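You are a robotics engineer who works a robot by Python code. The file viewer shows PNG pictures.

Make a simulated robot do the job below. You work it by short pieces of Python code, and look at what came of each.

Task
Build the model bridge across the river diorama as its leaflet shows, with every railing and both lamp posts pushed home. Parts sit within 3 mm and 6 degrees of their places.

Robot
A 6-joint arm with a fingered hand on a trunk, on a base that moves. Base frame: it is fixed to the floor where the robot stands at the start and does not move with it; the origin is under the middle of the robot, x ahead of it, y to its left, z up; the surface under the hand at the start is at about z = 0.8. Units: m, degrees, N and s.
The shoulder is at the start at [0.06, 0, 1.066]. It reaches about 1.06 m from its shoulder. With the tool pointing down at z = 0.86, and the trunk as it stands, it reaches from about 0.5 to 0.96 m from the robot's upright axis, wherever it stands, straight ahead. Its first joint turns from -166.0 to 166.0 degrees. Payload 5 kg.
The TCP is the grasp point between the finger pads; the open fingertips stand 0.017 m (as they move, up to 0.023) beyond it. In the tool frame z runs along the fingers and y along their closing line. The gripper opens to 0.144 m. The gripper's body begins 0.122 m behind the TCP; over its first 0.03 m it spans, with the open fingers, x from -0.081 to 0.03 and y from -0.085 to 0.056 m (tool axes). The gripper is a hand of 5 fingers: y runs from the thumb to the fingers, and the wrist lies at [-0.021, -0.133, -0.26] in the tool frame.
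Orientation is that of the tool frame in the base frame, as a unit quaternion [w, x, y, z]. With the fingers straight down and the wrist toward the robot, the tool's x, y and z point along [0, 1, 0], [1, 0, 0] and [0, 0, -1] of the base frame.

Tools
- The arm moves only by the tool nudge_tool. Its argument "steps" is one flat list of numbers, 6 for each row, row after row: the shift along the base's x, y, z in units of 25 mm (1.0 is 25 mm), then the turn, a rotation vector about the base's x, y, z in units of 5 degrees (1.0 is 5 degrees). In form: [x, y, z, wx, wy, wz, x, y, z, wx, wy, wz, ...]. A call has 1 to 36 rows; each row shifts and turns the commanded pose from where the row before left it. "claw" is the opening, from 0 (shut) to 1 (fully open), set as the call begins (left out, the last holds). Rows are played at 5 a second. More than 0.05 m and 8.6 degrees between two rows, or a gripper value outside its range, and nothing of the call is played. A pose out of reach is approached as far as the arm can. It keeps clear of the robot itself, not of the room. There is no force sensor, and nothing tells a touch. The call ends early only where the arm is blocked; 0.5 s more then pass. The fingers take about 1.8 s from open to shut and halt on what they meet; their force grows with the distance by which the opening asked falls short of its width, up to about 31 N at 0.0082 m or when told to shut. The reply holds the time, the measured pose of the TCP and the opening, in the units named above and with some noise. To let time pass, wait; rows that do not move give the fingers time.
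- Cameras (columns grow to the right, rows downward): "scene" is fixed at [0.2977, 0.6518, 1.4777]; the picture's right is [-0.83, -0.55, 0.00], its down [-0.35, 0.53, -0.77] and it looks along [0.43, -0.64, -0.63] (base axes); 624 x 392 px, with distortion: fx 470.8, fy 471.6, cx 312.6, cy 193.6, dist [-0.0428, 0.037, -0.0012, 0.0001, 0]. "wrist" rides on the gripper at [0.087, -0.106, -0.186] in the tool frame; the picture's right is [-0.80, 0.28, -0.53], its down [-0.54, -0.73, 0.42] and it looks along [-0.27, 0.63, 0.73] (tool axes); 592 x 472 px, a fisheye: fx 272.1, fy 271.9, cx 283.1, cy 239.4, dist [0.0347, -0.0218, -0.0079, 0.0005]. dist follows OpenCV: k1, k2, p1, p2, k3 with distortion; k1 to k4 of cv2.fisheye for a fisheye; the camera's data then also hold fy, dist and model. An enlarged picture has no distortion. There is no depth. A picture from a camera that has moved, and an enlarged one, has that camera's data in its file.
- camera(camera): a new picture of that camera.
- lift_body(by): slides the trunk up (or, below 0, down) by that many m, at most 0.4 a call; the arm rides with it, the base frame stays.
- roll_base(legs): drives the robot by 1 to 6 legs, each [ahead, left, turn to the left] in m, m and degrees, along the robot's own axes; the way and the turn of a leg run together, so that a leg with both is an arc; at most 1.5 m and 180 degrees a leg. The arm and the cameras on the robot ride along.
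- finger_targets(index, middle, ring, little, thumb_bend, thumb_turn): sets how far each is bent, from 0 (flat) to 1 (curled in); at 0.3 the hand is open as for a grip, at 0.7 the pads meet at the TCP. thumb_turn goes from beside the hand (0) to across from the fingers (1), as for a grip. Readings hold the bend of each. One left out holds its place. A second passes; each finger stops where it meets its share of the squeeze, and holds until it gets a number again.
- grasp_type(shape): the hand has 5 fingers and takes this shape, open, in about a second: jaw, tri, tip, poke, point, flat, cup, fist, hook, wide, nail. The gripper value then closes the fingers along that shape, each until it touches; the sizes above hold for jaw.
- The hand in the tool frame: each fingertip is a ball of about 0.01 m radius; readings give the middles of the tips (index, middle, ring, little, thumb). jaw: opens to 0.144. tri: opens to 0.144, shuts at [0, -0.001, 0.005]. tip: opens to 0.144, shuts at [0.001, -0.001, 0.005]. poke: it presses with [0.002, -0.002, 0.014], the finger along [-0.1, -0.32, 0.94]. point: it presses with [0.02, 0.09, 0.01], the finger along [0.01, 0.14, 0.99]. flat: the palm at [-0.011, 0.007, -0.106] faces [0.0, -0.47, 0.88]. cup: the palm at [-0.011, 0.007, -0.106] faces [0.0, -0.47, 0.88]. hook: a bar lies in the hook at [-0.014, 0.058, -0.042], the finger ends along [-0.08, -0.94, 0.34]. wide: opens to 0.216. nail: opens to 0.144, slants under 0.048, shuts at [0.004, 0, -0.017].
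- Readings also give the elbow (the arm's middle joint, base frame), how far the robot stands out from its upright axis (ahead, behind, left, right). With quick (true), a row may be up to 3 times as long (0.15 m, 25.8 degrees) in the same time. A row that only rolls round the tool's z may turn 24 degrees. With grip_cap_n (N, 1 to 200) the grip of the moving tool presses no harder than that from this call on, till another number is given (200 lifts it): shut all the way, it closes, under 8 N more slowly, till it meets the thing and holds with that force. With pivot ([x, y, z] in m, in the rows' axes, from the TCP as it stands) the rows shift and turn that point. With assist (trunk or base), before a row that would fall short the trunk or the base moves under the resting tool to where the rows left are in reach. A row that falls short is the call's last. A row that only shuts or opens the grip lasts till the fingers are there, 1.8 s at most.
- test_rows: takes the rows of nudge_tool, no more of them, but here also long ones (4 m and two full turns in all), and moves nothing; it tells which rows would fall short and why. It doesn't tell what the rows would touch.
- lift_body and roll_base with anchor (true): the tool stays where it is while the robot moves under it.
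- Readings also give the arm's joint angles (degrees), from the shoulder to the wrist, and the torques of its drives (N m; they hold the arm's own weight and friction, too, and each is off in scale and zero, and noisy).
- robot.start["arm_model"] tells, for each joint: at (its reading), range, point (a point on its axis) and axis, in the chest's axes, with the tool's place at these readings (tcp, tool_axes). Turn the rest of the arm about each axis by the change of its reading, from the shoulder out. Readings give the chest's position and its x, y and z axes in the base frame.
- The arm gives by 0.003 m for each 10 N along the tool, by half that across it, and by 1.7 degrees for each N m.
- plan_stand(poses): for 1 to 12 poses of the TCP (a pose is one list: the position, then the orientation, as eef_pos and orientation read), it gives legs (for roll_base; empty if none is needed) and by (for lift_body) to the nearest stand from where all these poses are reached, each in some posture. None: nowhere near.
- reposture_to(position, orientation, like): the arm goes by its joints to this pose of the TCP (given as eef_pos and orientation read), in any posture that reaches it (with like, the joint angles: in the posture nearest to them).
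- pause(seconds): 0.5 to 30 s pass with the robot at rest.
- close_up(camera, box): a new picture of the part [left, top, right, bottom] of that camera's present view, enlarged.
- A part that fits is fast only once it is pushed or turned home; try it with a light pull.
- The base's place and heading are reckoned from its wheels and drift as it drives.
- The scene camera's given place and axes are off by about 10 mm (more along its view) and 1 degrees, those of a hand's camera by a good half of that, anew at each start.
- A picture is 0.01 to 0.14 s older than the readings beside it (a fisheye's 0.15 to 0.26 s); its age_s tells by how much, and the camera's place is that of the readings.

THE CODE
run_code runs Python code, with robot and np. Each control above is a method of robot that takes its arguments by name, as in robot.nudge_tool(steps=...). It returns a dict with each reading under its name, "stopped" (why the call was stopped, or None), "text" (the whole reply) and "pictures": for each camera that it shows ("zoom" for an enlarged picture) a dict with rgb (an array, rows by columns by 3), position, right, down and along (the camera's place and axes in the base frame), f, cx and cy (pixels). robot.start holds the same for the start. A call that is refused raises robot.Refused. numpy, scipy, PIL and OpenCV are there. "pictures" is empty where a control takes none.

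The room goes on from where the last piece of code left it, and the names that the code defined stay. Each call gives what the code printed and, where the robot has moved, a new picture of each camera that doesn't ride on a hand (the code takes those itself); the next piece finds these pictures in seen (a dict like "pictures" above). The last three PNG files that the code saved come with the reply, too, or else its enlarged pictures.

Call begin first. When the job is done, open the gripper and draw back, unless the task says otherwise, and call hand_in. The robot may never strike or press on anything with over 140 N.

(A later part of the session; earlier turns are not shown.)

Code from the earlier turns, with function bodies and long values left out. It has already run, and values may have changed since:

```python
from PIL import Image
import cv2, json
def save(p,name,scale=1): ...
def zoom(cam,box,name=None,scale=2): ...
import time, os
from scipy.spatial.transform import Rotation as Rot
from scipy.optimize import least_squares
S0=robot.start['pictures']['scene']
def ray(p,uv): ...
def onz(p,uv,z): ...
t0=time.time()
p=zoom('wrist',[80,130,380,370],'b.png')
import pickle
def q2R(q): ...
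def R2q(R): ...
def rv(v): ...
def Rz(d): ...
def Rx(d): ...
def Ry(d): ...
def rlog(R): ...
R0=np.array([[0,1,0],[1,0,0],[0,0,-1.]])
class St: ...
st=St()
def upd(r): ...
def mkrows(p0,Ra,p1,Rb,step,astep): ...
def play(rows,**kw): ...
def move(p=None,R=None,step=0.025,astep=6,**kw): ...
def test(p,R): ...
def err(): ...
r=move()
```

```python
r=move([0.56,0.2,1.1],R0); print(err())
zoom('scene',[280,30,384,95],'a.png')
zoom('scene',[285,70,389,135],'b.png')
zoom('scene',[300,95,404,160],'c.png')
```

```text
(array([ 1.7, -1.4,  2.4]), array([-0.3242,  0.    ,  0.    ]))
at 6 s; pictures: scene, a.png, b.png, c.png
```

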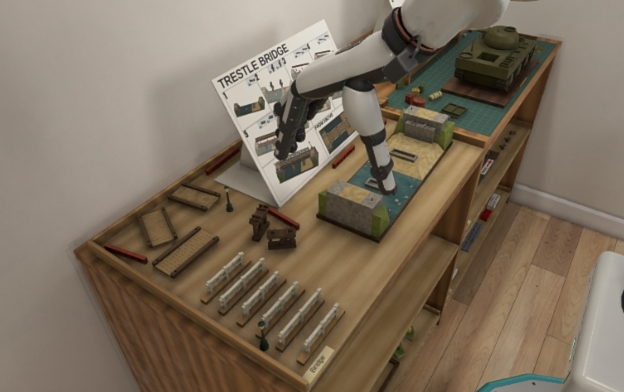

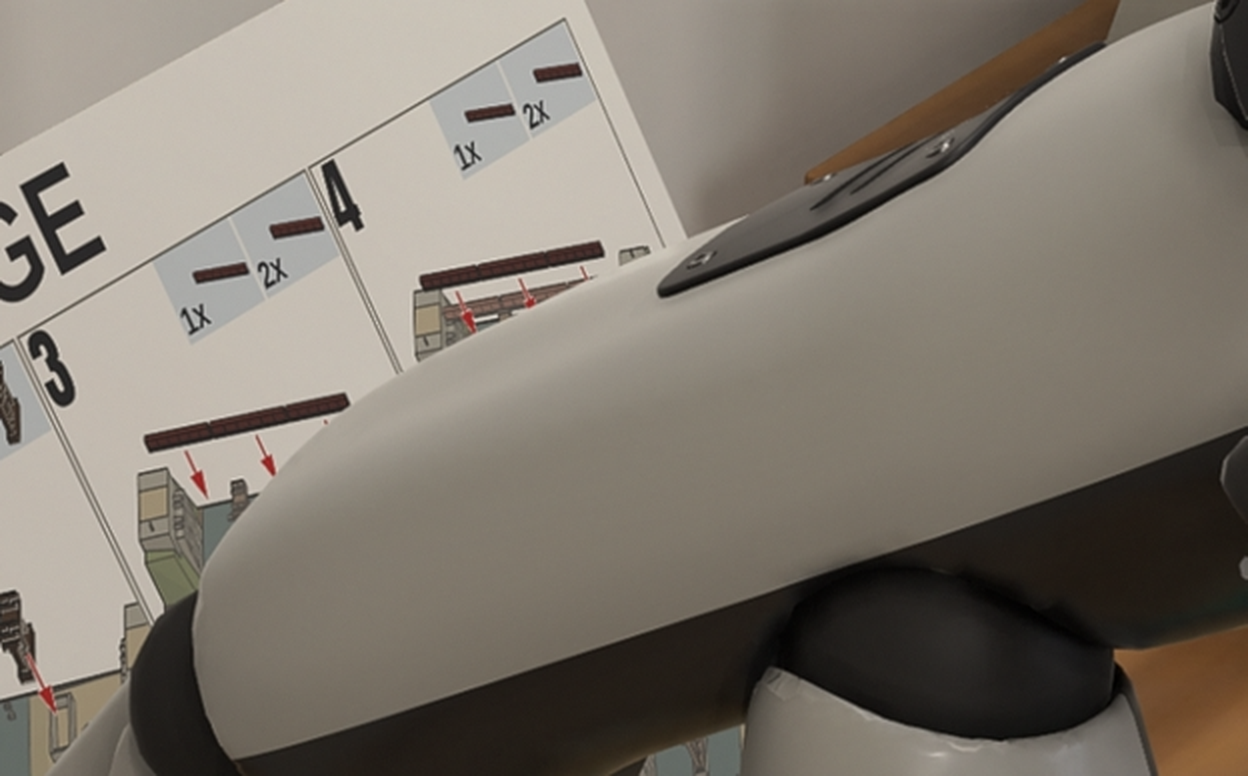

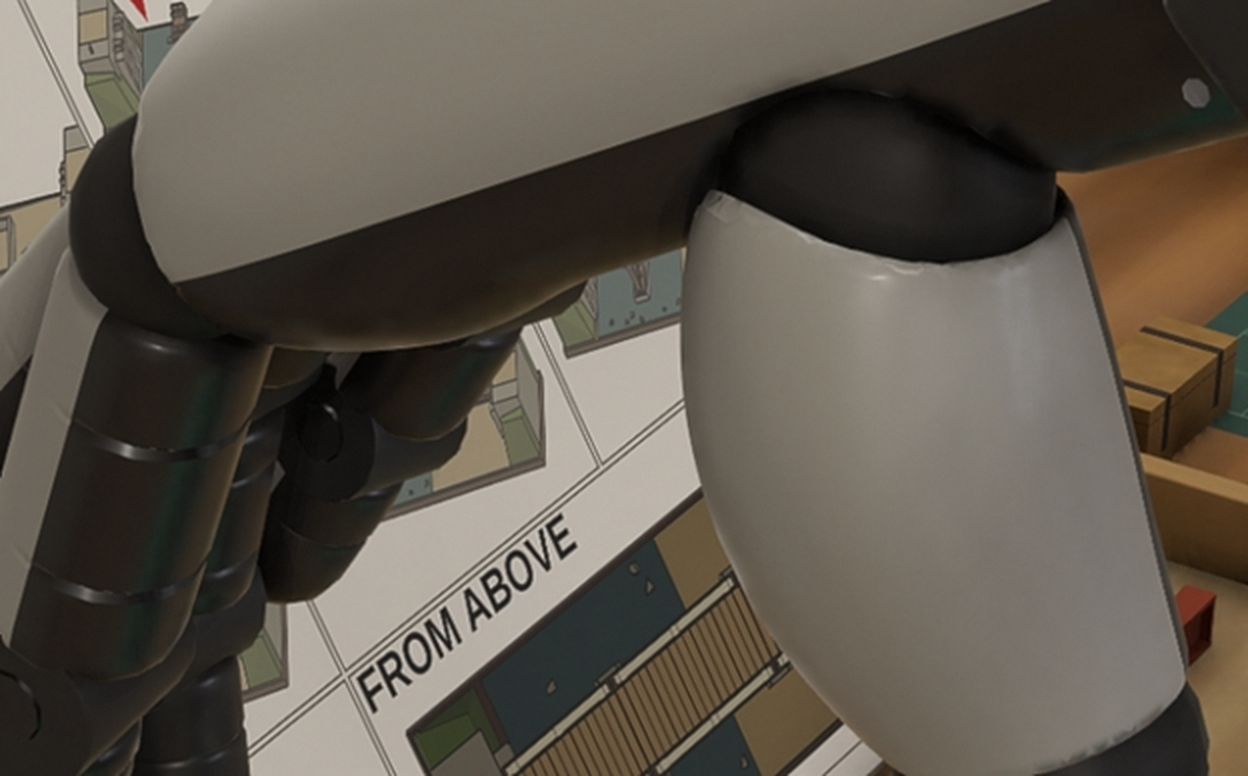

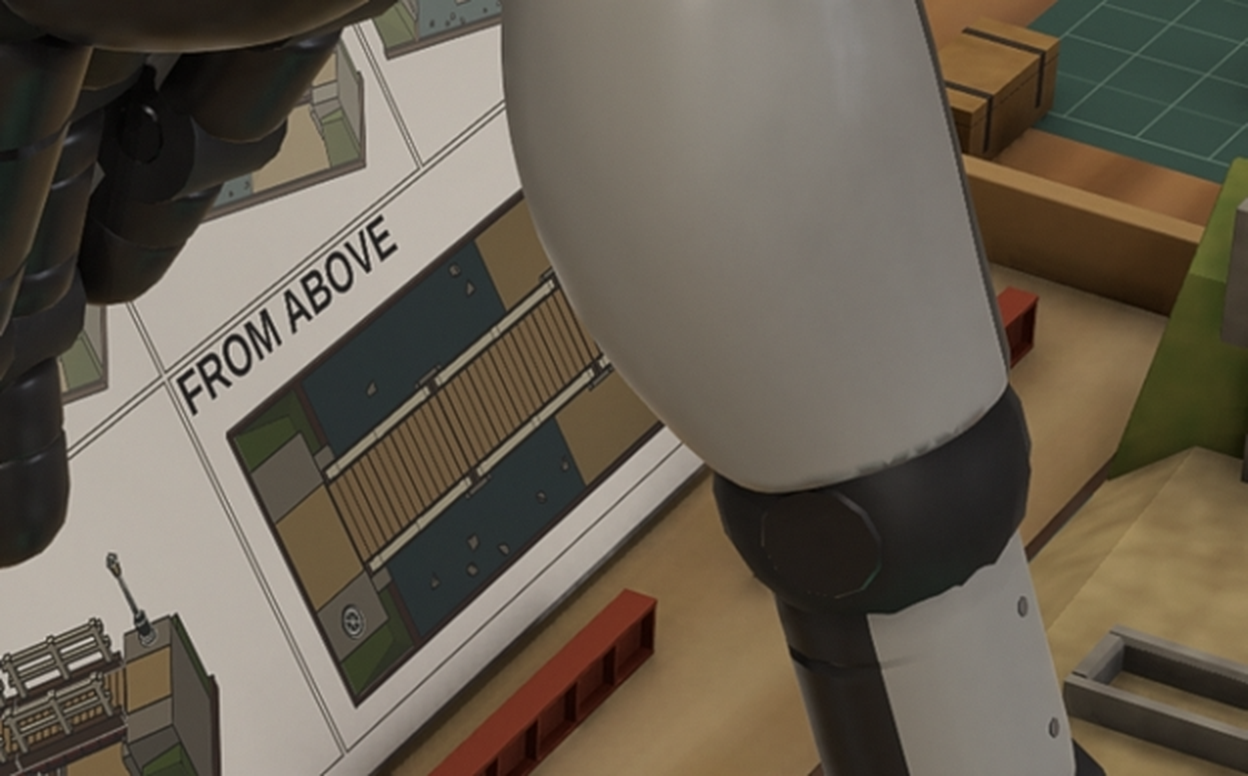

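```python
views=[]
def settle(): 
    upd(robot.pause(seconds=0.8))
def shot(cam,box,name=None,scale=2,keep=True):
    p=dict(zoom(cam,box,name,scale)); p['cam']=cam; p['eef']=st.p.copy(); p['eR']=st.R.copy(); p['q']=st.q.copy(); p['cp']=st.cp.copy(); p['cR']=st.cR.copy(); p['t']=st.r['t']; p['tips']=st.tips.copy()
    if keep: views.append(p)
    return p
poses=[([0.56,0.2,1.1],R0),([0.62,0.05,1.0],R0),([0.6,-0.1,1.02],Rz(-25)@R0),([0.6,-0.3,1.02],R0),([0.58,-0.4,1.1],Rz(-20)@R0)]
for P_,R_ in poses:
    t=test(P_,R_); print(t.split('\n')[0])
    if not t.startswith('every'): print(t); continue
    move(P_,R_); settle(); print(err(),st.q)
    shot('wrist',[110,110,300,300]); shot('wrist',[170,230,360,420])
zoom('scene',[280,30,384,95],'a.png')
zoom('scene',[285,70,389,135],'b.png')
ims=[Image.fromarray(v['rgb']).resize((300,300)) for v in views]
M=Image.new('RGB',(1500,600))
for i,im in enumerate(ims): M.paste(im,((i//2)*300,(i%2)*300))
M.save('c.png')
```

```text
every row is in reach
(array([ 1.5, -1.8,  2. ]), array([-0.1621,  0.    ,  0.    ])) [-25.6  -6.5   0.  110.2 -35.5  51.5  23.4]
every row is in reach
(array([-1.4, -2.4,  0.6]), array([-0.1621,  0.    ,  0.    ])) [ -3.5   1.2   0.  116.8 -12.4  29.2  -0.2]
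every row is in reach
(array([ 1.6, -2.6,  1.1]), array([-0.0265,  0.2549,  0.2501])) [  9.1  -1.7   0.  116.9 -27.9  35.2  20.1]
every row is in reach
(array([ 1.6, -2.5,  0.9]), array([-0.3239,  0.    ,  0.081 ])) [ 38.4  14.2   0.   97.8  20.3  49.4 -71.4]
every row is in reach
(array([ 0.4, -0.5,  1.9]), array([-0.0658,  0.0939, -0.0441])) [ 44.1  14.6   0.   85.9   5.2  54.4 -47.9]
at 19 s; pictures: scene, a.png, b.png, c.png
```

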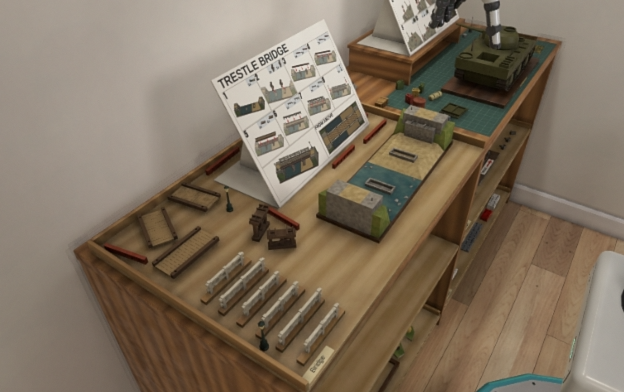

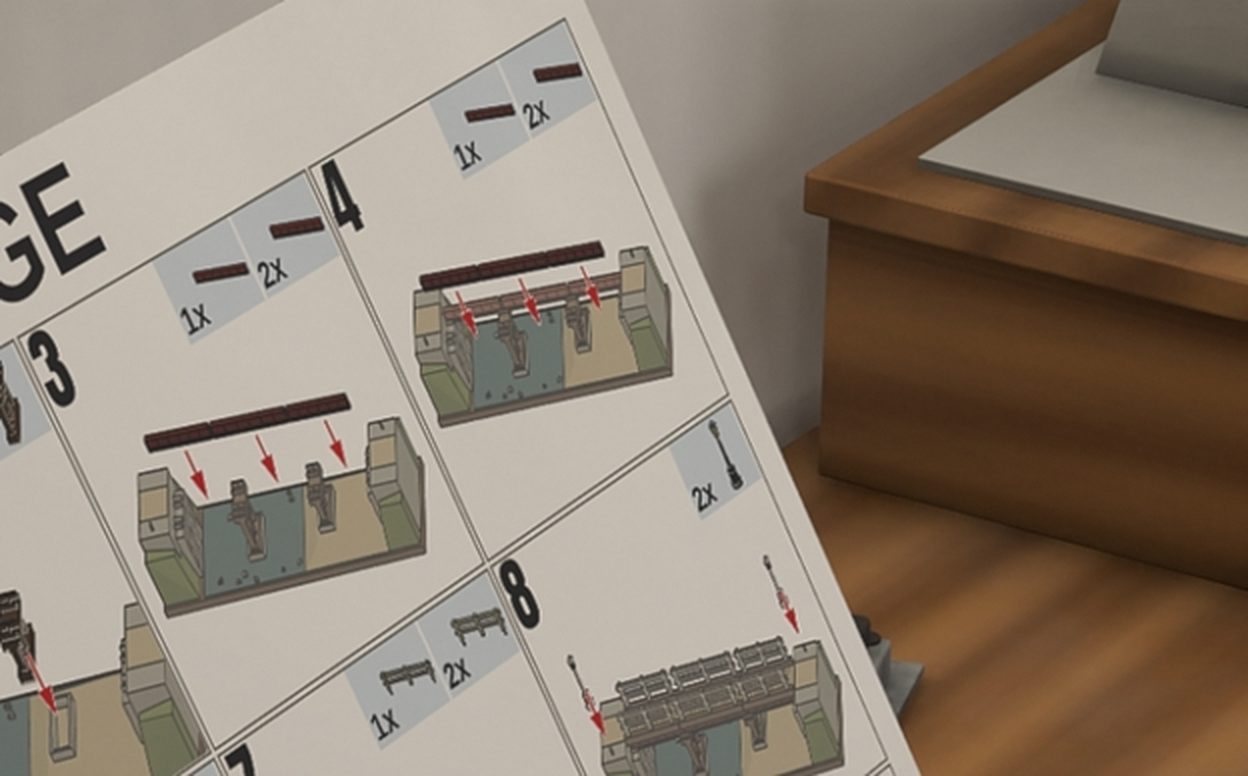

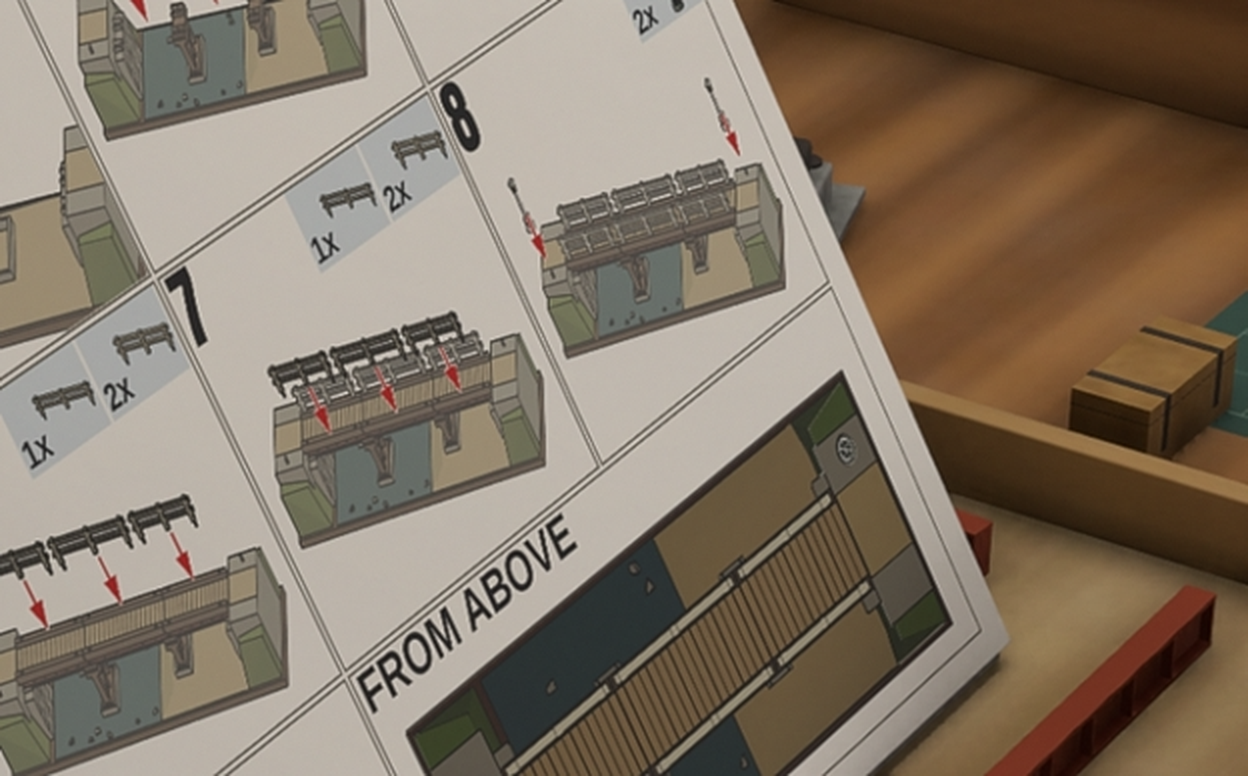

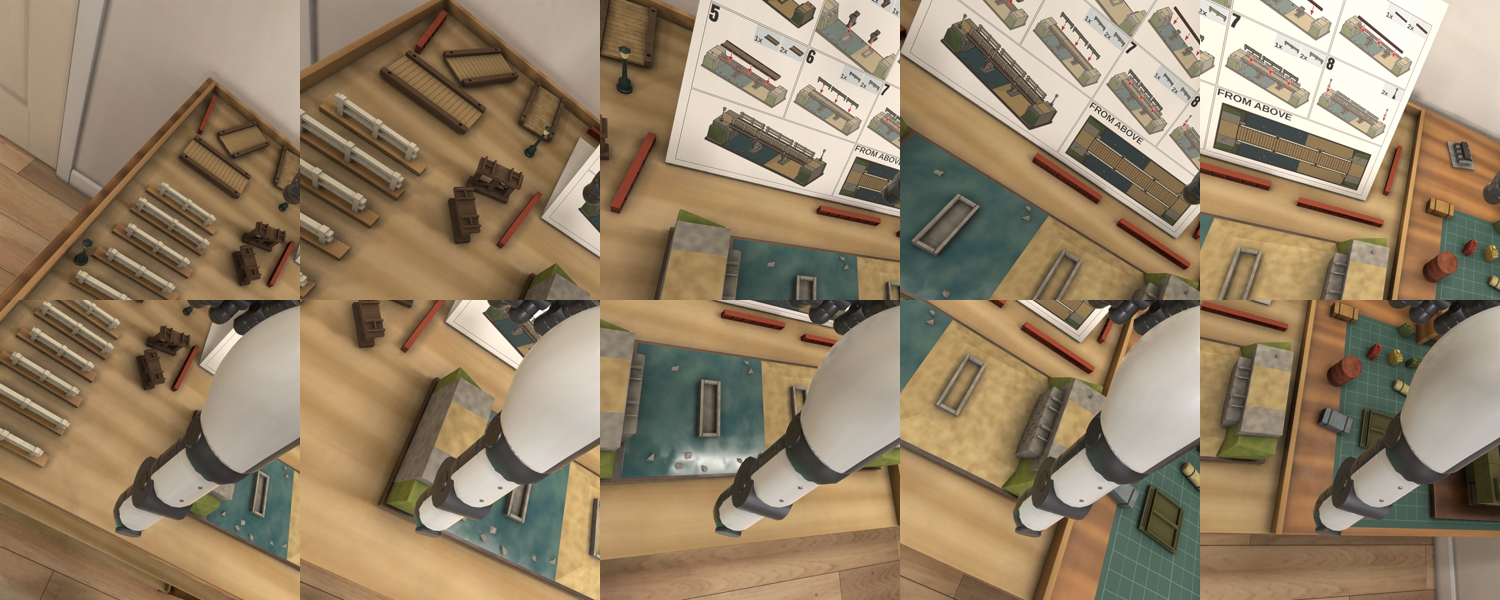

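```python
for bx in [[205,15,365,115],[235,95,395,195],[340,85,500,185],[300,155,460,255],[190,170,350,270],[75,165,235,265],[190,245,350,345],[200,290,360,390]]:
    shot('scene',bx)
poses=[([0.62,-0.35,1.05],Rz(-60)@R0),([0.62,-0.2,1.05],Rz(-55)@Rx(10)@R0),([0.66,-0.15,1.0],Rz(15)@R0),([0.66,-0.12,1.02],Rz(45)@R0),([0.64,0.05,1.04],Rz(-50)@R0),([0.7,0.15,1.02],Rz(-25)@R0),([0.62,-0.05,1.08],Ry(-20)@R0),([0.75,0.1,1.12],Rz(30)@R0),([0.6,-0.2,1.1],Rx(-20)@R0)]
n0=len(views)
for P_,R_ in poses:
    t=test(P_,R_); print(t.split('\n')[0])
    if not t.startswith('every'): print(t); continue
    move(P_,R_); settle(); print(err(),st.q)
    shot('wrist',[110,110,300,300]); shot('wrist',[130,230,320,420])
def montage(vs,name,sz=300,rows=2):
    cols=(len(vs)+rows-1)//rows
    M=Image.new('RGB',(cols*sz,rows*sz))
    for i,v in enumerate(vs): M.paste(Image.fromarray(v['rgb']).resize((sz,sz)),((i//rows)*sz,(i%rows)*sz))
    M.save(name)
montage(views[n0:],'c.png',rows=4)
```

```text
every row is in reach
(array([-1.2, -2.4,  2.7]), array([0.    , 0.    , 0.0178])) [ 27.6  15.2   0.   92.  -41.1  51.1  34.2]
every row is in reach
(array([ 0.3,  0. , -0.3]), array([-0.049 ,  0.1283, -0.1999])) [ 16.8   2.    0.  109.6 -37.6  41.9  48. ]
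every row is in reach
(array([-0.6, -2.2, -1.1]), array([-0.1607, -0.0212, -0.0463])) [ 23.5  15.    0.   99.8  23.1  46.7 -73. ]
every row is in reach
(array([ 0.7, -2.5, -0.1]), array([0.0257, 0.3615, 0.0776])) [  23.9   22.3    0.    86.8   18.7   73.6 -105.6]
every row is in reach
(array([-1.2, -2.6,  1.3]), array([ 0.0392, -0.1077, -0.0142])) [-15.8   9.4   0.  100.9 -58.7  69.6  64.3]
every row is in reach
(array([-0.6, -1.1,  0.2]), array([ 0.0616, -0.0966,  0.0918])) [-19.8  17.4   0.   93.6 -50.   54.3  50.2]
every row is in reach
(array([-0.9, -1. ,  1.4]), array([-0.0141, -0.03  ,  0.0798])) [ 12.1 -12.1   0.  127.3  47.   15.2 -60.5]
every row is in reach
(array([-2.9, -3.9,  0.4]), array([ 0.    ,  0.    , -0.1006])) [ -1.   22.1   0.   72.9   4.5  62.7 -53.9]
every row is in reach
(array([-0.5, -1.2,  0.4]), array([-0.0441,  0.3475,  0.1034])) [ 18.   -2.9   0.  107.6 -17.9  40.2 -30.5]
at 50 s; pictures: scene, c.png
```

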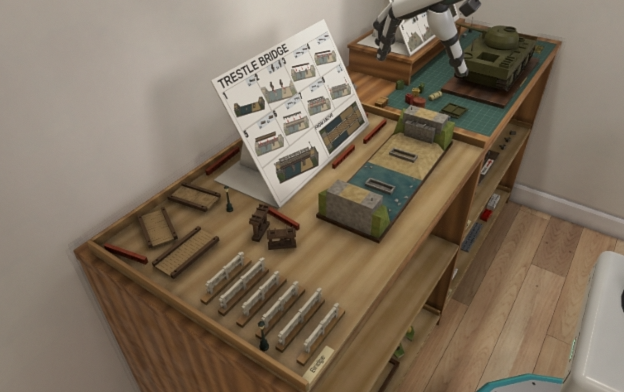

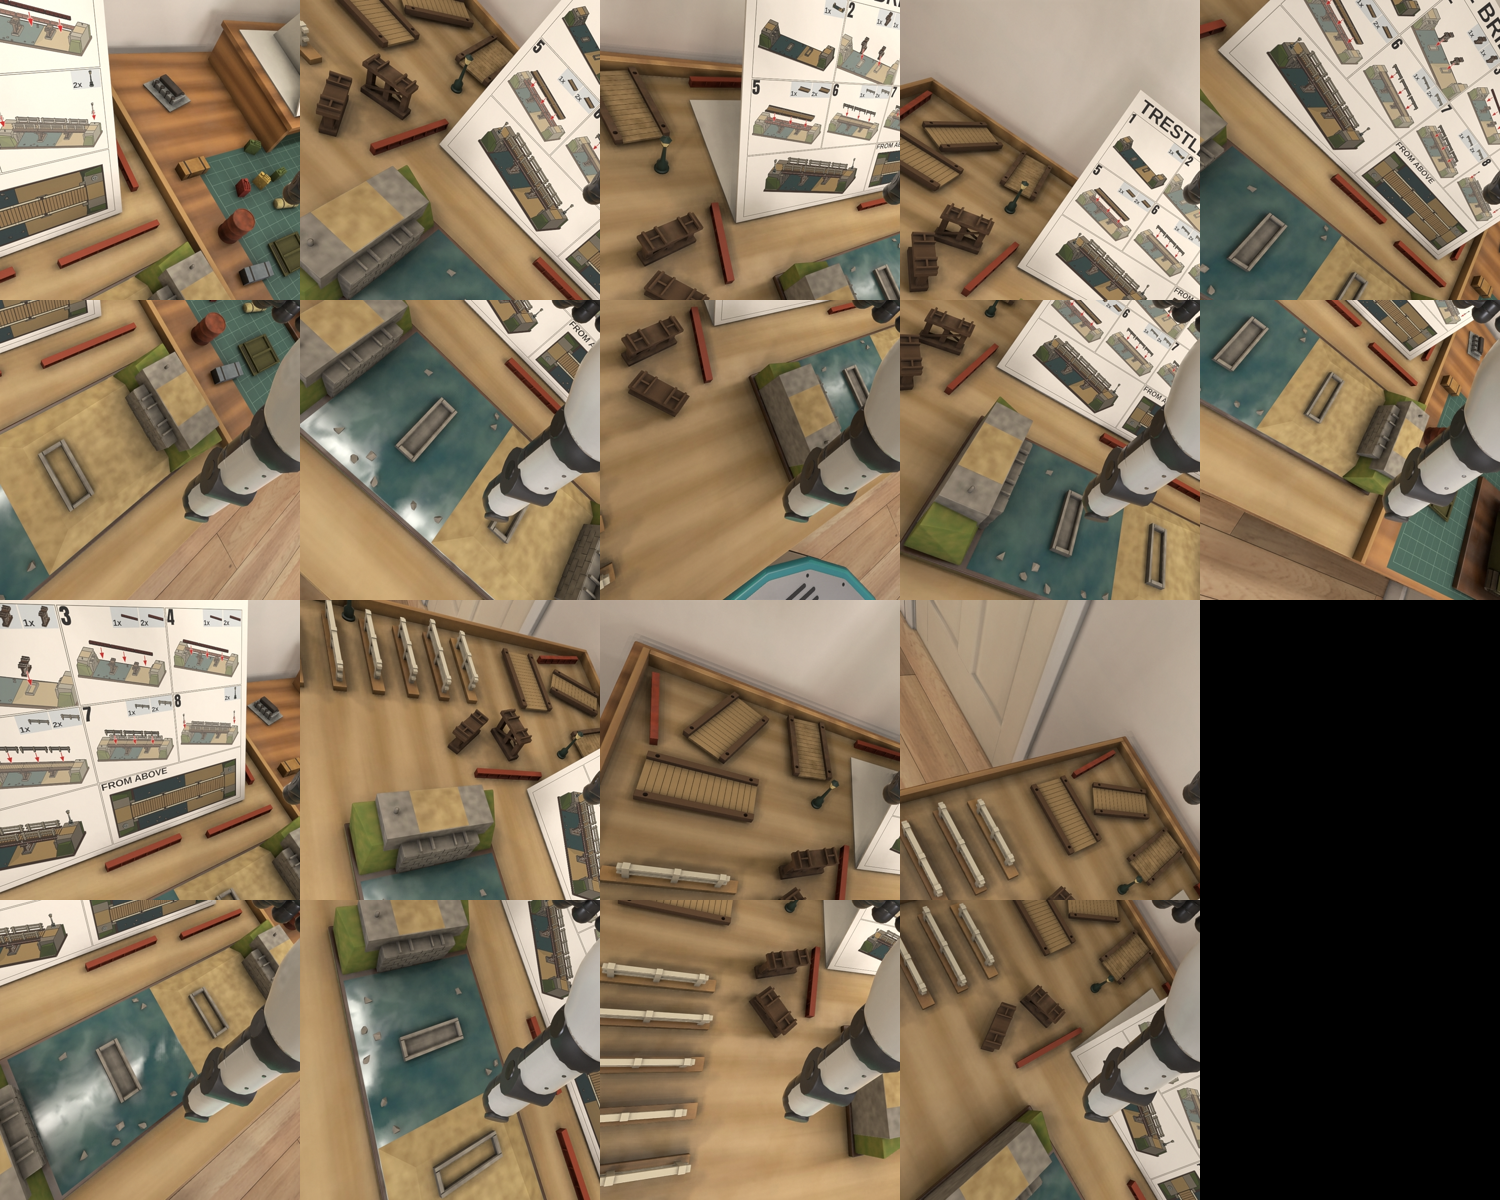

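```python
pickle.dump(views,open('views.pkl','wb'))
def camR(p):
    M=np.stack([p['right'],p['down'],p['along']],1); U,_,Vt=np.linalg.svd(M); return U@Vt
sift=cv2.SIFT_create(nfeatures=2500,contrastThreshold=0.012,enable_precise_upscale=True) if 'enable_precise_upscale' in (cv2.SIFT_create.__doc__ or '') else cv2.SIFT_create(nfeatures=2500,contrastThreshold=0.012)
print(cv2.__version__, 'enable_precise_upscale' in (cv2.SIFT_create.__doc__ or ''))
def feats(v):
    g=cv2.cvtColor(v['rgb'],cv2.COLOR_RGB2GRAY)
    k,d=sift.detectAndCompute(g,None)
    d=np.sqrt(d/(d.sum(1,keepdims=True)+1e-9)).astype(np.float32)
    uv=np.array([x.pt for x in k]); v['kp']=uv; v['des']=d
    v['n']=np.c_[(uv[:,0]-v['cx'])/v['f'],(uv[:,1]-v['cy'])/v['f'],np.ones(len(uv))]
for v in views: feats(v)
def tri2(o1,d1,o2,d2):
    b=o2-o1; a=(d1*d2).sum(1); e=d1@b; f=d2@b; den=1-a*a+1e-12
    s=(e-a*f)/den; t=(a*e-f)/den
    P1=o1+d1*s[:,None]; P2=o2+d2*t[:,None]
    return (P1+P2)/2,np.linalg.norm(P1-P2,axis=1),s,t
def unit(x): return x/np.linalg.norm(x,axis=-1,keepdims=True)
def matchpair(a,b,tol=0.02,pa=None,pb=None):
    S=a['des']@b['des'].T
    j=S.argmax(1); i=np.arange(len(j)); best=S[i,j]; mut=S.argmax(0)[j]==i
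    S[i,j]=-1; sec=S.max(1)
    ok=mut&(np.sqrt(np.maximum(2-2*best,0))<0.8*np.sqrt(np.maximum(2-2*sec,0)))
    i=i[ok]; j=j[ok]
    if len(i)<6: return None
    oa,Ra=pa or (a['position'],camR(a)); ob,Rb=pb or (b['position'],camR(b))
    X,g,s,t=tri2(oa,unit(a['n'][i]@Ra.T),ob,unit(b['n'][j]@Rb.T))
    ok=(g<tol)&(X[:,2]>0.76)&(X[:,2]<1.15)&(X[:,0]>0.45)&(X[:,0]<1.1)&(s>0.22)&(t>0.22)
    return i[ok],j[ok]
t0=time.time()
matches={}
for a in range(len(views)):
    for b in range(a+1,len(views)):
        if np.linalg.norm(views[a]['position']-views[b]['position'])<0.01: continue
        m=matchpair(views[a],views[b])
        if m is not None and len(m[0])>=8: matches[a,b]=m
print(time.time()-t0,len(matches),sum(len(m[0]) for m in matches.values()))
cnt=np.zeros(len(views),int)
for (a,b),m in matches.items(): cnt[a]+=len(m[0]); cnt[b]+=len(m[0])
print(cnt)
```

```text
4.12.0 True
2.3896992206573486 290 15346
[ 351  236  600  479 2370  445 2255  643 1224  289  615 1311  423  329  183   91   23    0  493  490 1864 1064 1643  960  809  980 1512  319  426
  292 1404 1771  239  987 2490 1082]
at 50 s; pictures: none, as the robot has not moved
```

```python
import scipy.sparse as sp
def stations(vs):
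    keys=[];idx=[]
    for v in vs:
        k=('scene',) if v['cam']=='scene' else ('w',v['t'])
        if k not in keys: keys.append(k)
        idx.append(keys.index(k))
    return keys,np.array(idx)
def skew(v):
    z=np.zeros(len(v)); return np.stack([np.stack([z,-v[:,2],v[:,1]],1),np.stack([v[:,2],z,-v[:,0]],1),np.stack([-v[:,1],v[:,0],z],1)],1)
def tracks(matches):
    par={}
    def f(x):
        while par.setdefault(x,x)!=x: par[x]=par[par[x]]; x=par[x]
        return x
    for (a,b),(i,j) in matches.items():
        for x,y in zip(i,j): par[f((a,int(x)))]=f((b,int(y)))
    T={}
    for x in list(par): T.setdefault(f(x),[]).append(x)
    return [t for t in T.values() if len({a for a,_ in t})==len(t)]
def triN(O,D):
    A=np.eye(3)[None]-D[:,:,None]*D[:,None,:]
    return np.linalg.solve(A.sum(0)+1e-9*np.eye(3),(A@O[:,:,None]).sum(0))[:,0]
def BA(vs,T,x=None,sp_=0.001,sr_=0.15,iters=12,c0=8,verbose=True):
    keys,sid=stations(vs); ns=len(keys)
    nom=[None]*ns
    for v,s in zip(vs,sid): nom[s]=(np.array(v['position']),camR(v))
    if x is None: x=np.zeros(6+6*ns)
    def poses(x):
        out=[]
        for s in range(ns):
            o,R=nom[s]; d=x[6+6*s:12+6*s]
            if keys[s][0]=='w': o=o+R@x[:3]; R=R@rv(x[3:6])
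            else: pass
            # station deviation: about a point 0.2 m ahead for the wrist
            c=o+R[:,2]*(0.23 if keys[s][0]=='w' else 0)
            Q=rv(d[3:]); out.append((c+d[:3]+Q@(o-c),Q@R))
        return out
    W=np.r_[[1/0.006]*3,[1/np.radians(0.6)]*3]
    for k in keys: W=np.r_[W,[1/sp_]*3+[1/np.radians(sr_)]*3 if k[0]=='w' else [1/0.015]*3+[1/np.radians(1.2)]*3]
    ov=np.array([a for t in T for a,_ in t]); op=np.array([n for n,t in enumerate(T) for _ in t]); on=np.array([vs[a]['n'][i] for t in T for a,i in t]); of=np.array([vs[a]['f'] for a in ov]); os_=sid[ov]
    Ps=poses(x); O=np.array([p[0] for p in Ps]); RR=np.array([p[1] for p in Ps])
    D=unit(np.einsum('nij,nj->ni',RR[os_],on))
    X=np.array([triN(O[os_[op==n]],D[op==n]) for n in range(len(T))])
    for it in range(iters):
        c=max(0.7,c0*0.6**it)
        Ps=poses(x); O=np.array([p[0] for p in Ps]); RR=np.array([p[1] for p in Ps])
        G=np.zeros((6*ns,len(x)))
        for k in range(len(x)):
            xx=x.copy(); xx[k]+=1e-6; P2=poses(xx)
            for s in (range(ns) if k<6 else [(k-6)//6]):
                G[6*s:6*s+3,k]=(P2[s][0]-Ps[s][0])/1e-6; G[6*s+3:6*s+6,k]=rlog(P2[s][1]@Ps[s][1].T)/1e-6
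        V=X[op]-O[os_]; Rt=RR[os_].transpose(0,2,1); Y=np.einsum('nij,nj->ni',Rt,V)
        res=(Y[:,:2]/Y[:,2:]-on[:,:2])*of[:,None]; e=np.linalg.norm(res,axis=1)
        w=1/(1+(e/c)**2)/0.7
        Jp=np.zeros((len(Y),2,3)); Jp[:,0,0]=Jp[:,1,1]=1/Y[:,2]; Jp[:,:,2]=-Y[:,:2]/Y[:,2:]**2; Jp*=(of*w)[:,None,None]
        JX=Jp@Rt; Jc=np.concatenate([-JX,JX@skew(V)],2); r=(res*w[:,None]).ravel(); n=len(Y)
        rows=np.arange(2*n).reshape(n,2,1)
        A=sp.csr_matrix((Jc.ravel(),(np.broadcast_to(rows,(n,2,6)).ravel(),np.broadcast_to((6*os_)[:,None,None]+np.arange(6),(n,2,6)).ravel())),shape=(2*n,6*ns))
        B=sp.csr_matrix((JX.ravel(),(np.broadcast_to(rows,(n,2,3)).ravel(),np.broadcast_to((3*op)[:,None,None]+np.arange(3),(n,2,3)).ravel())),shape=(2*n,3*len(T)))
        Hp=np.zeros((len(T),3,3)); np.add.at(Hp,op,JX.transpose(0,2,1)@JX); Hi=np.linalg.inv(Hp+np.eye(3)*1e2)
        Hi=sp.bsr_matrix((Hi,np.arange(len(T)),np.arange(len(T)+1))).tocsr()
        AB=(A.T@B); Sx=(A.T@A-AB@Hi@AB.T).toarray(); g=A.T@r-AB@(Hi@(B.T@r))
        dx=-np.linalg.solve(G.T@Sx@G+np.diag(W**2),G.T@g+W**2*x)
        dX=-(Hi@(B.T@r+AB.T@(G@dx))).reshape(-1,3)
        x=x+dx; X=X+dX
        if verbose and (it%4==0 or it==iters-1): print(it,np.median(e),(e<1).mean())
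    cov=np.linalg.inv(G.T@Sx@G+np.diag(W**2))
    return dict(x=x,X=X,poses=poses(x),keys=keys,sid=sid,e=e,op=op,ov=ov,cov=cov,T=T)
T=tracks(matches); print(len(T))
ba=BA(views,T,iters=16)
def rep(ba):
    x=ba['x']; sd=np.sqrt(np.diag(ba['cov']))
    print('mount',x[:3]*1000,np.degrees(x[3:6]),'sd',sd[:3]*1000,np.degrees(sd[3:6]))
    for s,k in enumerate(ba['keys']): print(k,np.round(x[6+6*s:9+6*s]*1000,2),np.round(np.degrees(x[9+6*s:12+6*s]),3), ((ba['sid'][ba['ov']]==s)&(ba['e']<1)).sum())
rep(ba)
```

```text
3133
0 4.949188880064408 0.07640362724290951
4 0.27075016497291393 0.8181555083928227
8 0.19441138921504153 0.8217248697665445
12 0.18648339913934414 0.8182519776191395
15 0.1854511900027302 0.8181555083928227
mount [  0.5535   2.8565 -14.4558] [ 0.3812 -0.2901 -0.4874] sd [0.8912 0.8024 1.1176] [0.0808 0.0726 0.0808]
('w', 6.8) [ 0.39  0.45 -0.69] [0.05  0.016 0.029] 226
('w', 9.8) [-0.85 -1.44 -0.65] [ 0.072 -0.039  0.017] 352
('w', 12.6) [ 0.43 -0.22 -0.31] [0.017 0.086 0.03 ] 599
('w', 16.2) [1.55 0.38 0.07] [-0.01  -0.097  0.027] 768
('w', 18.7) [-0.58  0.81  0.25] [-0.075  0.032 -0.019] 570
('scene',) [-1.77  1.58 -0.21] [-0.126 -0.604 -0.667] 924
('w', 21.3) [-0.09 -0.47  0.7 ] [-0.039  0.075  0.033] 382
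('w', 24.3) [ 0.6   0.36 -0.24] [0.032 0.039 0.05 ] 804
('w', 28.0) [ 0.07 -0.35 -0.54] [0.007 0.058 0.036] 657
('w', 30.2) [-0.22 -0.18  0.3 ] [ 0.034 -0.027 -0.026] 435
('w', 34.6) [ 0.    0.03 -0.01] [ 0.014 -0.047 -0.101] 540
('w', 37.5) [ 0.17 -0.17  0.9 ] [ 0.025  0.086 -0.016] 299
('w', 41.6) [-0.82 -0.1  -0.31] [-0.003  0.011 -0.007] 746
('w', 45.3) [0.93 0.58 0.33] [ 0.05 -0.06  0.  ] 292
('w', 49.8) [-1.57  0.3   0.2 ] [ 0.027 -0.045  0.019] 887
at 50 s; pictures: none, as the robot has not moved
```

```python
MX=ba['x'][:6].copy(); SC=ba['poses'][ba['keys'].index(('scene',))]
for v,s in zip(views,ba['sid']): v['o'],v['R']=ba['poses'][s]
def setcam(v):
    if v['cam']=='scene': v['o'],v['R']=SC
    else:
        R=camR(v); v['o']=np.array(v['position'])+R@MX[:3]; v['R']=R@rv(MX[3:])
    return v
def proj(v,X):
    Y=(np.atleast_2d(X)-v['o'])@v['R']; return Y[:,:2]/Y[:,2:]*v['f']+[v['cx'],v['cy']]
def vray(v,uv):
    return unit(v['R']@np.array([(uv[0]-v['cx'])/v['f'],(uv[1]-v['cy'])/v['f'],1]))
def vz(v,uv,z):
    d=vray(v,uv); return v['o']+d*(z-v['o'][2])/d[2]
def ortho(v,c,half,z,res=0.00015):
    # picture: up = +x, left = +y
    nx=int(2*half[0]/res); ny=int(2*half[1]/res)
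    xs=c[0]+half[0]-(np.arange(nx)+.5)*res; ys=c[1]+half[1]-(np.arange(ny)+.5)*res
    X=np.stack([*np.meshgrid(xs,ys,indexing='ij'),np.full((nx,ny),z)],-1).reshape(-1,3)
    uv=proj(v,X).reshape(nx,ny,2).astype(np.float32)
    return cv2.remap(v['rgb'],uv[...,0],uv[...,1],cv2.INTER_CUBIC)
good=np.array([ (ba['e'][ba['op']==n]<0.7).all() and len(t)>=3 for n,t in enumerate(ba['T'])])
X=ba['X'][good]; print(len(X))
try:
    import matplotlib; print('mpl ok')
except Exception as e: print(e)
def hist(X,lo,hi):
    h,b=np.histogram(X[:,2],np.arange(lo,hi,0.001)); print([(round(b[i],3),h[i]) for i in range(len(h)) if h[i]>1])
hist(X[(X[:,0]<0.72)&(X[:,1]<0.03)&(X[:,1]>-0.42)],0.78,0.9)
hist(X[(X[:,1]>0.07)],0.78,0.9)
for i,v in enumerate(views): print(i,v['cam'],v['o'],round(v['f']))
```

```text
725
No module named 'matplotlib'
[(np.float64(0.816), np.int64(3)), (np.float64(0.817), np.int64(3)), (np.float64(0.818), np.int64(9)), (np.float64(0.819), np.int64(8)), (np.float64(0.82), np.int64(5)), (np.float64(0.822), np.int64(9)), (np.float64(0.824), np.int64(3)), (np.float64(0.825), np.int64(6)), (np.float64(0.826), np.int64(7)), (np.float64(0.827), np.int64(2)), (np.float64(0.828), np.int64(3)), (np.float64(0.829), np.int64(5)), (np.float64(0.83), np.int64(15)), (np.float64(0.831), np.int64(15)), (np.float64(0.838), np.int64(4)), (np.float64(0.839), np.int64(2)), (np.float64(0.851), np.int64(2)), (np.float64(0.867), np.int64(2)), (np.float64(0.87), np.int64(6)), (np.float64(0.871), np.int64(3)), (np.float64(0.874), np.int64(4)), (np.float64(0.877), np.int64(2)), (np.float64(0.883), np.int64(2)), (np.float64(0.884), np.int64(2)), (np.float64(0.885), np.int64(2)), (np.float64(0.886), np.int64(10)), (np.float64(0.887), np.int64(26)), (np.float64(0.888), np.int64(3))]
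[(np.float64(0.808), np.int64(2)), (np.float64(0.809), np.int64(2)), (np.float64(0.81), np.int64(4)), (np.float64(0.811), np.int64(3)), (np.float64(0.815), np.int64(2)), (np.float64(0.816), np.int64(6)), (np.float64(0.817), np.int64(10)), (np.float64(0.818), np.int64(2)), (np.float64(0.819), np.int64(2)), (np.float64(0.821), np.int64(2)), (np.float64(0.822), np.int64(4)), (np.float64(0.823), np.int64(12)), (np.float64(0.824), np.int64(2)), (np.float64(0.846), np.int64(3)), (np.float64(0.847), np.int64(2)), (np.float64(0.861), np.int64(2)), (np.float64(0.862), np.int64(3)), (np.float64(0.864), np.int64(2))]
0 wrist [0.444  0.2861 1.2966] 682
1 wrist [0.444  0.2861 1.2966] 683
2 wrist [0.5032 0.1359 1.1953] 682
3 wrist [0.5032 0.1359 1.1953] 683
4 wrist [0.533  0.027  1.2159] 682
5 wrist [0.533  0.027  1.2159] 683
6 wrist [ 0.4839 -0.2138  1.2155] 682
7 wrist [ 0.4839 -0.2138  1.2155] 683
8 wrist [ 0.4996 -0.2772  1.2961] 682
9 wrist [ 0.4996 -0.2772  1.2961] 683
10 scene [0.2959 0.6534 1.4775] 1814
11 scene [0.2959 0.6534 1.4775] 1828
12 scene [0.2959 0.6534 1.4775] 1819
13 scene [0.2959 0.6534 1.4775] 1823
14 scene [0.2959 0.6534 1.4775] 1825
15 scene [0.2959 0.6534 1.4775] 1811
16 scene [0.2959 0.6534 1.4775] 1811
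17 scene [0.2959 0.6534 1.4775] 1801
18 wrist [ 0.6382 -0.2067  1.2467] 682
19 wrist [ 0.6382 -0.2067  1.2467] 639
20 wrist [ 0.5964 -0.0749  1.2582] 682
21 wrist [ 0.5964 -0.0749  1.2582] 639
22 wrist [ 0.5236 -0.0967  1.1947] 682
23 wrist [ 0.5236 -0.0967  1.1947] 639
24 wrist [ 0.5159 -0.1429  1.2154] 682
25 wrist [ 0.5159 -0.1429  1.2154] 639
26 wrist [0.6319 0.1936 1.2369] 682
27 wrist [0.6319 0.1936 1.2369] 639
28 wrist [0.6311 0.2765 1.2155] 682
29 wrist [0.6311 0.2765 1.2155] 639
30 wrist [0.4414 0.0366 1.2245] 682
31 wrist [0.4414 0.0366 1.2245] 639
32 wrist [0.6015 0.1137 1.3155] 682
33 wrist [0.6015 0.1137 1.3155] 639
34 wrist [ 0.4827 -0.0511  1.2553] 682
35 wrist [ 0.4827 -0.0511  1.2553] 639
at 50 s; pictures: none, as the robot has not moved
```

```python
L=X[(X[:,0]>0.78)&(X[:,1]<0.03)&(X[:,1]>-0.36)&(X[:,2]>0.83)]
A=np.c_[L[:,1],L[:,2]-0.808,np.ones(len(L))]
c=least_squares(lambda c:A@c-L[:,0],[0,0.4,0.78],loss='cauchy',f_scale=0.001).x; print('leaflet x=',c,len(L)); LEAF=c
def onleaf(v,uv):
    d=vray(v,uv); n=np.array([1,-c[0],-c[1]]); k=c[2]-c[1]*0.808
    return v['o']+d*(k-n@v['o'])/(n@d)
S0=dict(S0); 
def rawscene(uv):
    o,d=ray(S0,uv); return SC[0],SC[1]@camR(S0).T@d
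for uv in [(211,81),(324,19),(369,121),(279,207)]:
    o,d=rawscene(uv); n=np.array([1,-c[0],-c[1]]); k=c[2]-c[1]*0.808; print(o+d*(k-n@o)/(n@d))
CT=np.array([0.087,-0.106,-0.186])
v=views[0]; CRt=np.mean([v['eR'].T@camR(v) for v in views if v['cam']=='wrist'],0); U,_,Vt=np.linalg.svd(CRt); CRt=U@Vt
CT=np.mean([v['eR'].T@(v['position']-v['eef']) for v in views if v['cam']=='wrist'],0); print(CT,CRt)
def rawuv(cam,Xw):
    if cam=='scene':
        Y=(np.array(Xw)-SC[0])@SC[1]; x=Y[:2]/Y[2]; r2=x@x; x=x*(1-0.0428*r2+0.037*r2*r2); return x*[470.8,471.6]+[312.6,193.6]
    R=st.R@CRt; o=st.p+st.R@CT+R@MX[:3]; R=R@rv(MX[3:])
    Y=unit((np.array(Xw)-o)@R); t=np.arccos(Y[2]); td=t*(1+0.0347*t**2-0.0218*t**4-0.0079*t**6)
    return unit(Y[:2])*td*272+[283.1,239.4]
def look(cam,Xw,h=50,name=None,scale=2,keep=True):
    u,v=rawuv(cam,Xw); W,H=(624,392) if cam=='scene' else (592,472); hv=h*0.62 if cam=='scene' else h
    u=np.clip(u,h,W-h); v=np.clip(v,hv,H-hv)
    return setcam(shot(cam,[u-h,v-hv,u+h,v+hv],name,scale,keep))
move([0.62,0.0,1.05],R0)
for sh in ['tip','nail','tri']:
    upd(robot.grasp_type(shape=sh))
    for cl in [0.4,0.2,0.06]:
        play([[0]*6]*2,claw=cl); print(sh,cl,st.w,st.r['bend'],st.r['fingertips'])
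    look('scene',st.p+[0,0,0.04],70,{'tip':'a.png','nail':'b.png','tri':'c.png'}[sh],keep=False)
```

```text
leaflet x= [-0.0002  0.5791  0.7786] 400
[0.931  0.0449 1.0712]
[ 0.9311 -0.3765  1.0712]
[ 0.7845 -0.3785  0.818 ]
[0.7823 0.0449 0.8144]
[ 0.0862 -0.106  -0.1855] [[-0.7967 -0.5424 -0.2667]
 [ 0.2845 -0.7258  0.6263]
 [-0.5333  0.4231  0.7325]]
tip 0.4 0.0565 [0.54, 0.93, 0.95, 0.96, 0.54, 1.0] [[-0.0007, 0.0382, 0.0052], [-0.0131, -0.0043, -0.0673], [-0.0359, -0.0104, -0.0782], [-0.052, -0.0113, -0.0868], [-0.0003, -0.0409, 0.0042]]
tip 0.2 0.0269 [0.61, 0.93, 0.95, 0.96, 0.63, 1.0] [[0.0009, 0.0236, 0.0068], [-0.0131, -0.0043, -0.0673], [-0.0353, -0.0096, -0.0784], [-0.05, -0.0126, -0.0872], [0.0001, -0.0262, 0.0047]]
tip 0.06 0.0078 [0.67, 0.93, 0.95, 0.96, 0.69, 1.0] [[0.0011, 0.0143, 0.0054], [-0.0125, -0.0053, -0.0663], [-0.0343, -0.01, -0.0784], [-0.0526, -0.011, -0.088], [0.0008, -0.0157, 0.0055]]
nail 0.4 0.0595 [0.62, 0.93, 0.95, 0.96, 0.48, 1.0] [[0.002, 0.0353, -0.008], [-0.0125, -0.0053, -0.0663], [-0.0343, -0.01, -0.0784], [-0.0526, -0.011, -0.088], [0.0008, -0.0381, -0.0046]]
nail 0.2 0.0269 [0.72, 0.93, 0.95, 0.96, 0.48, 1.0] [[0.0035, 0.0236, -0.0156], [-0.0124, -0.0055, -0.067], [-0.0343, -0.01, -0.0784], [-0.0515, -0.0125, -0.0879], [0.0027, -0.0248, -0.0177]]
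nail 0.06 0.0078 [0.74, 0.93, 0.95, 0.96, 0.53, 1.0] [[0.0035, 0.0149, -0.0151], [-0.0124, -0.0055, -0.067], [-0.0356, -0.0105, -0.0789], [-0.0509, -0.0116, -0.0883], [0.003, -0.0151, -0.0179]]
tri 0.4 0.0571 [0.54, 0.54, 0.95, 0.96, 0.54, 1.0] [[0.0127, 0.0389, 0.0059], [-0.0135, 0.0383, 0.0049], [-0.0362, -0.01, -0.0788], [-0.0524, -0.0114, -0.0862], [0.0, -0.0404, 0.0031]]
tri 0.2 0.0267 [0.62, 0.62, 0.95, 0.96, 0.63, 1.0] [[0.0123, 0.0243, 0.0047], [-0.0117, 0.024, 0.0059], [-0.0354, -0.0101, -0.0781], [-0.0512, -0.0118, -0.0877], [0.0, -0.0258, 0.0049]]
tri 0.06 0.007 [0.68, 0.68, 0.95, 0.96, 0.68, 1.0] [[0.012, 0.0135, 0.0059], [-0.0117, 0.014, 0.0055], [-0.0354, -0.0101, -0.0781], [-0.052, -0.0113, -0.0879], [0.0002, -0.0136, 0.0041]]
at 70 s; pictures: scene, a.png, b.png, c.png
```

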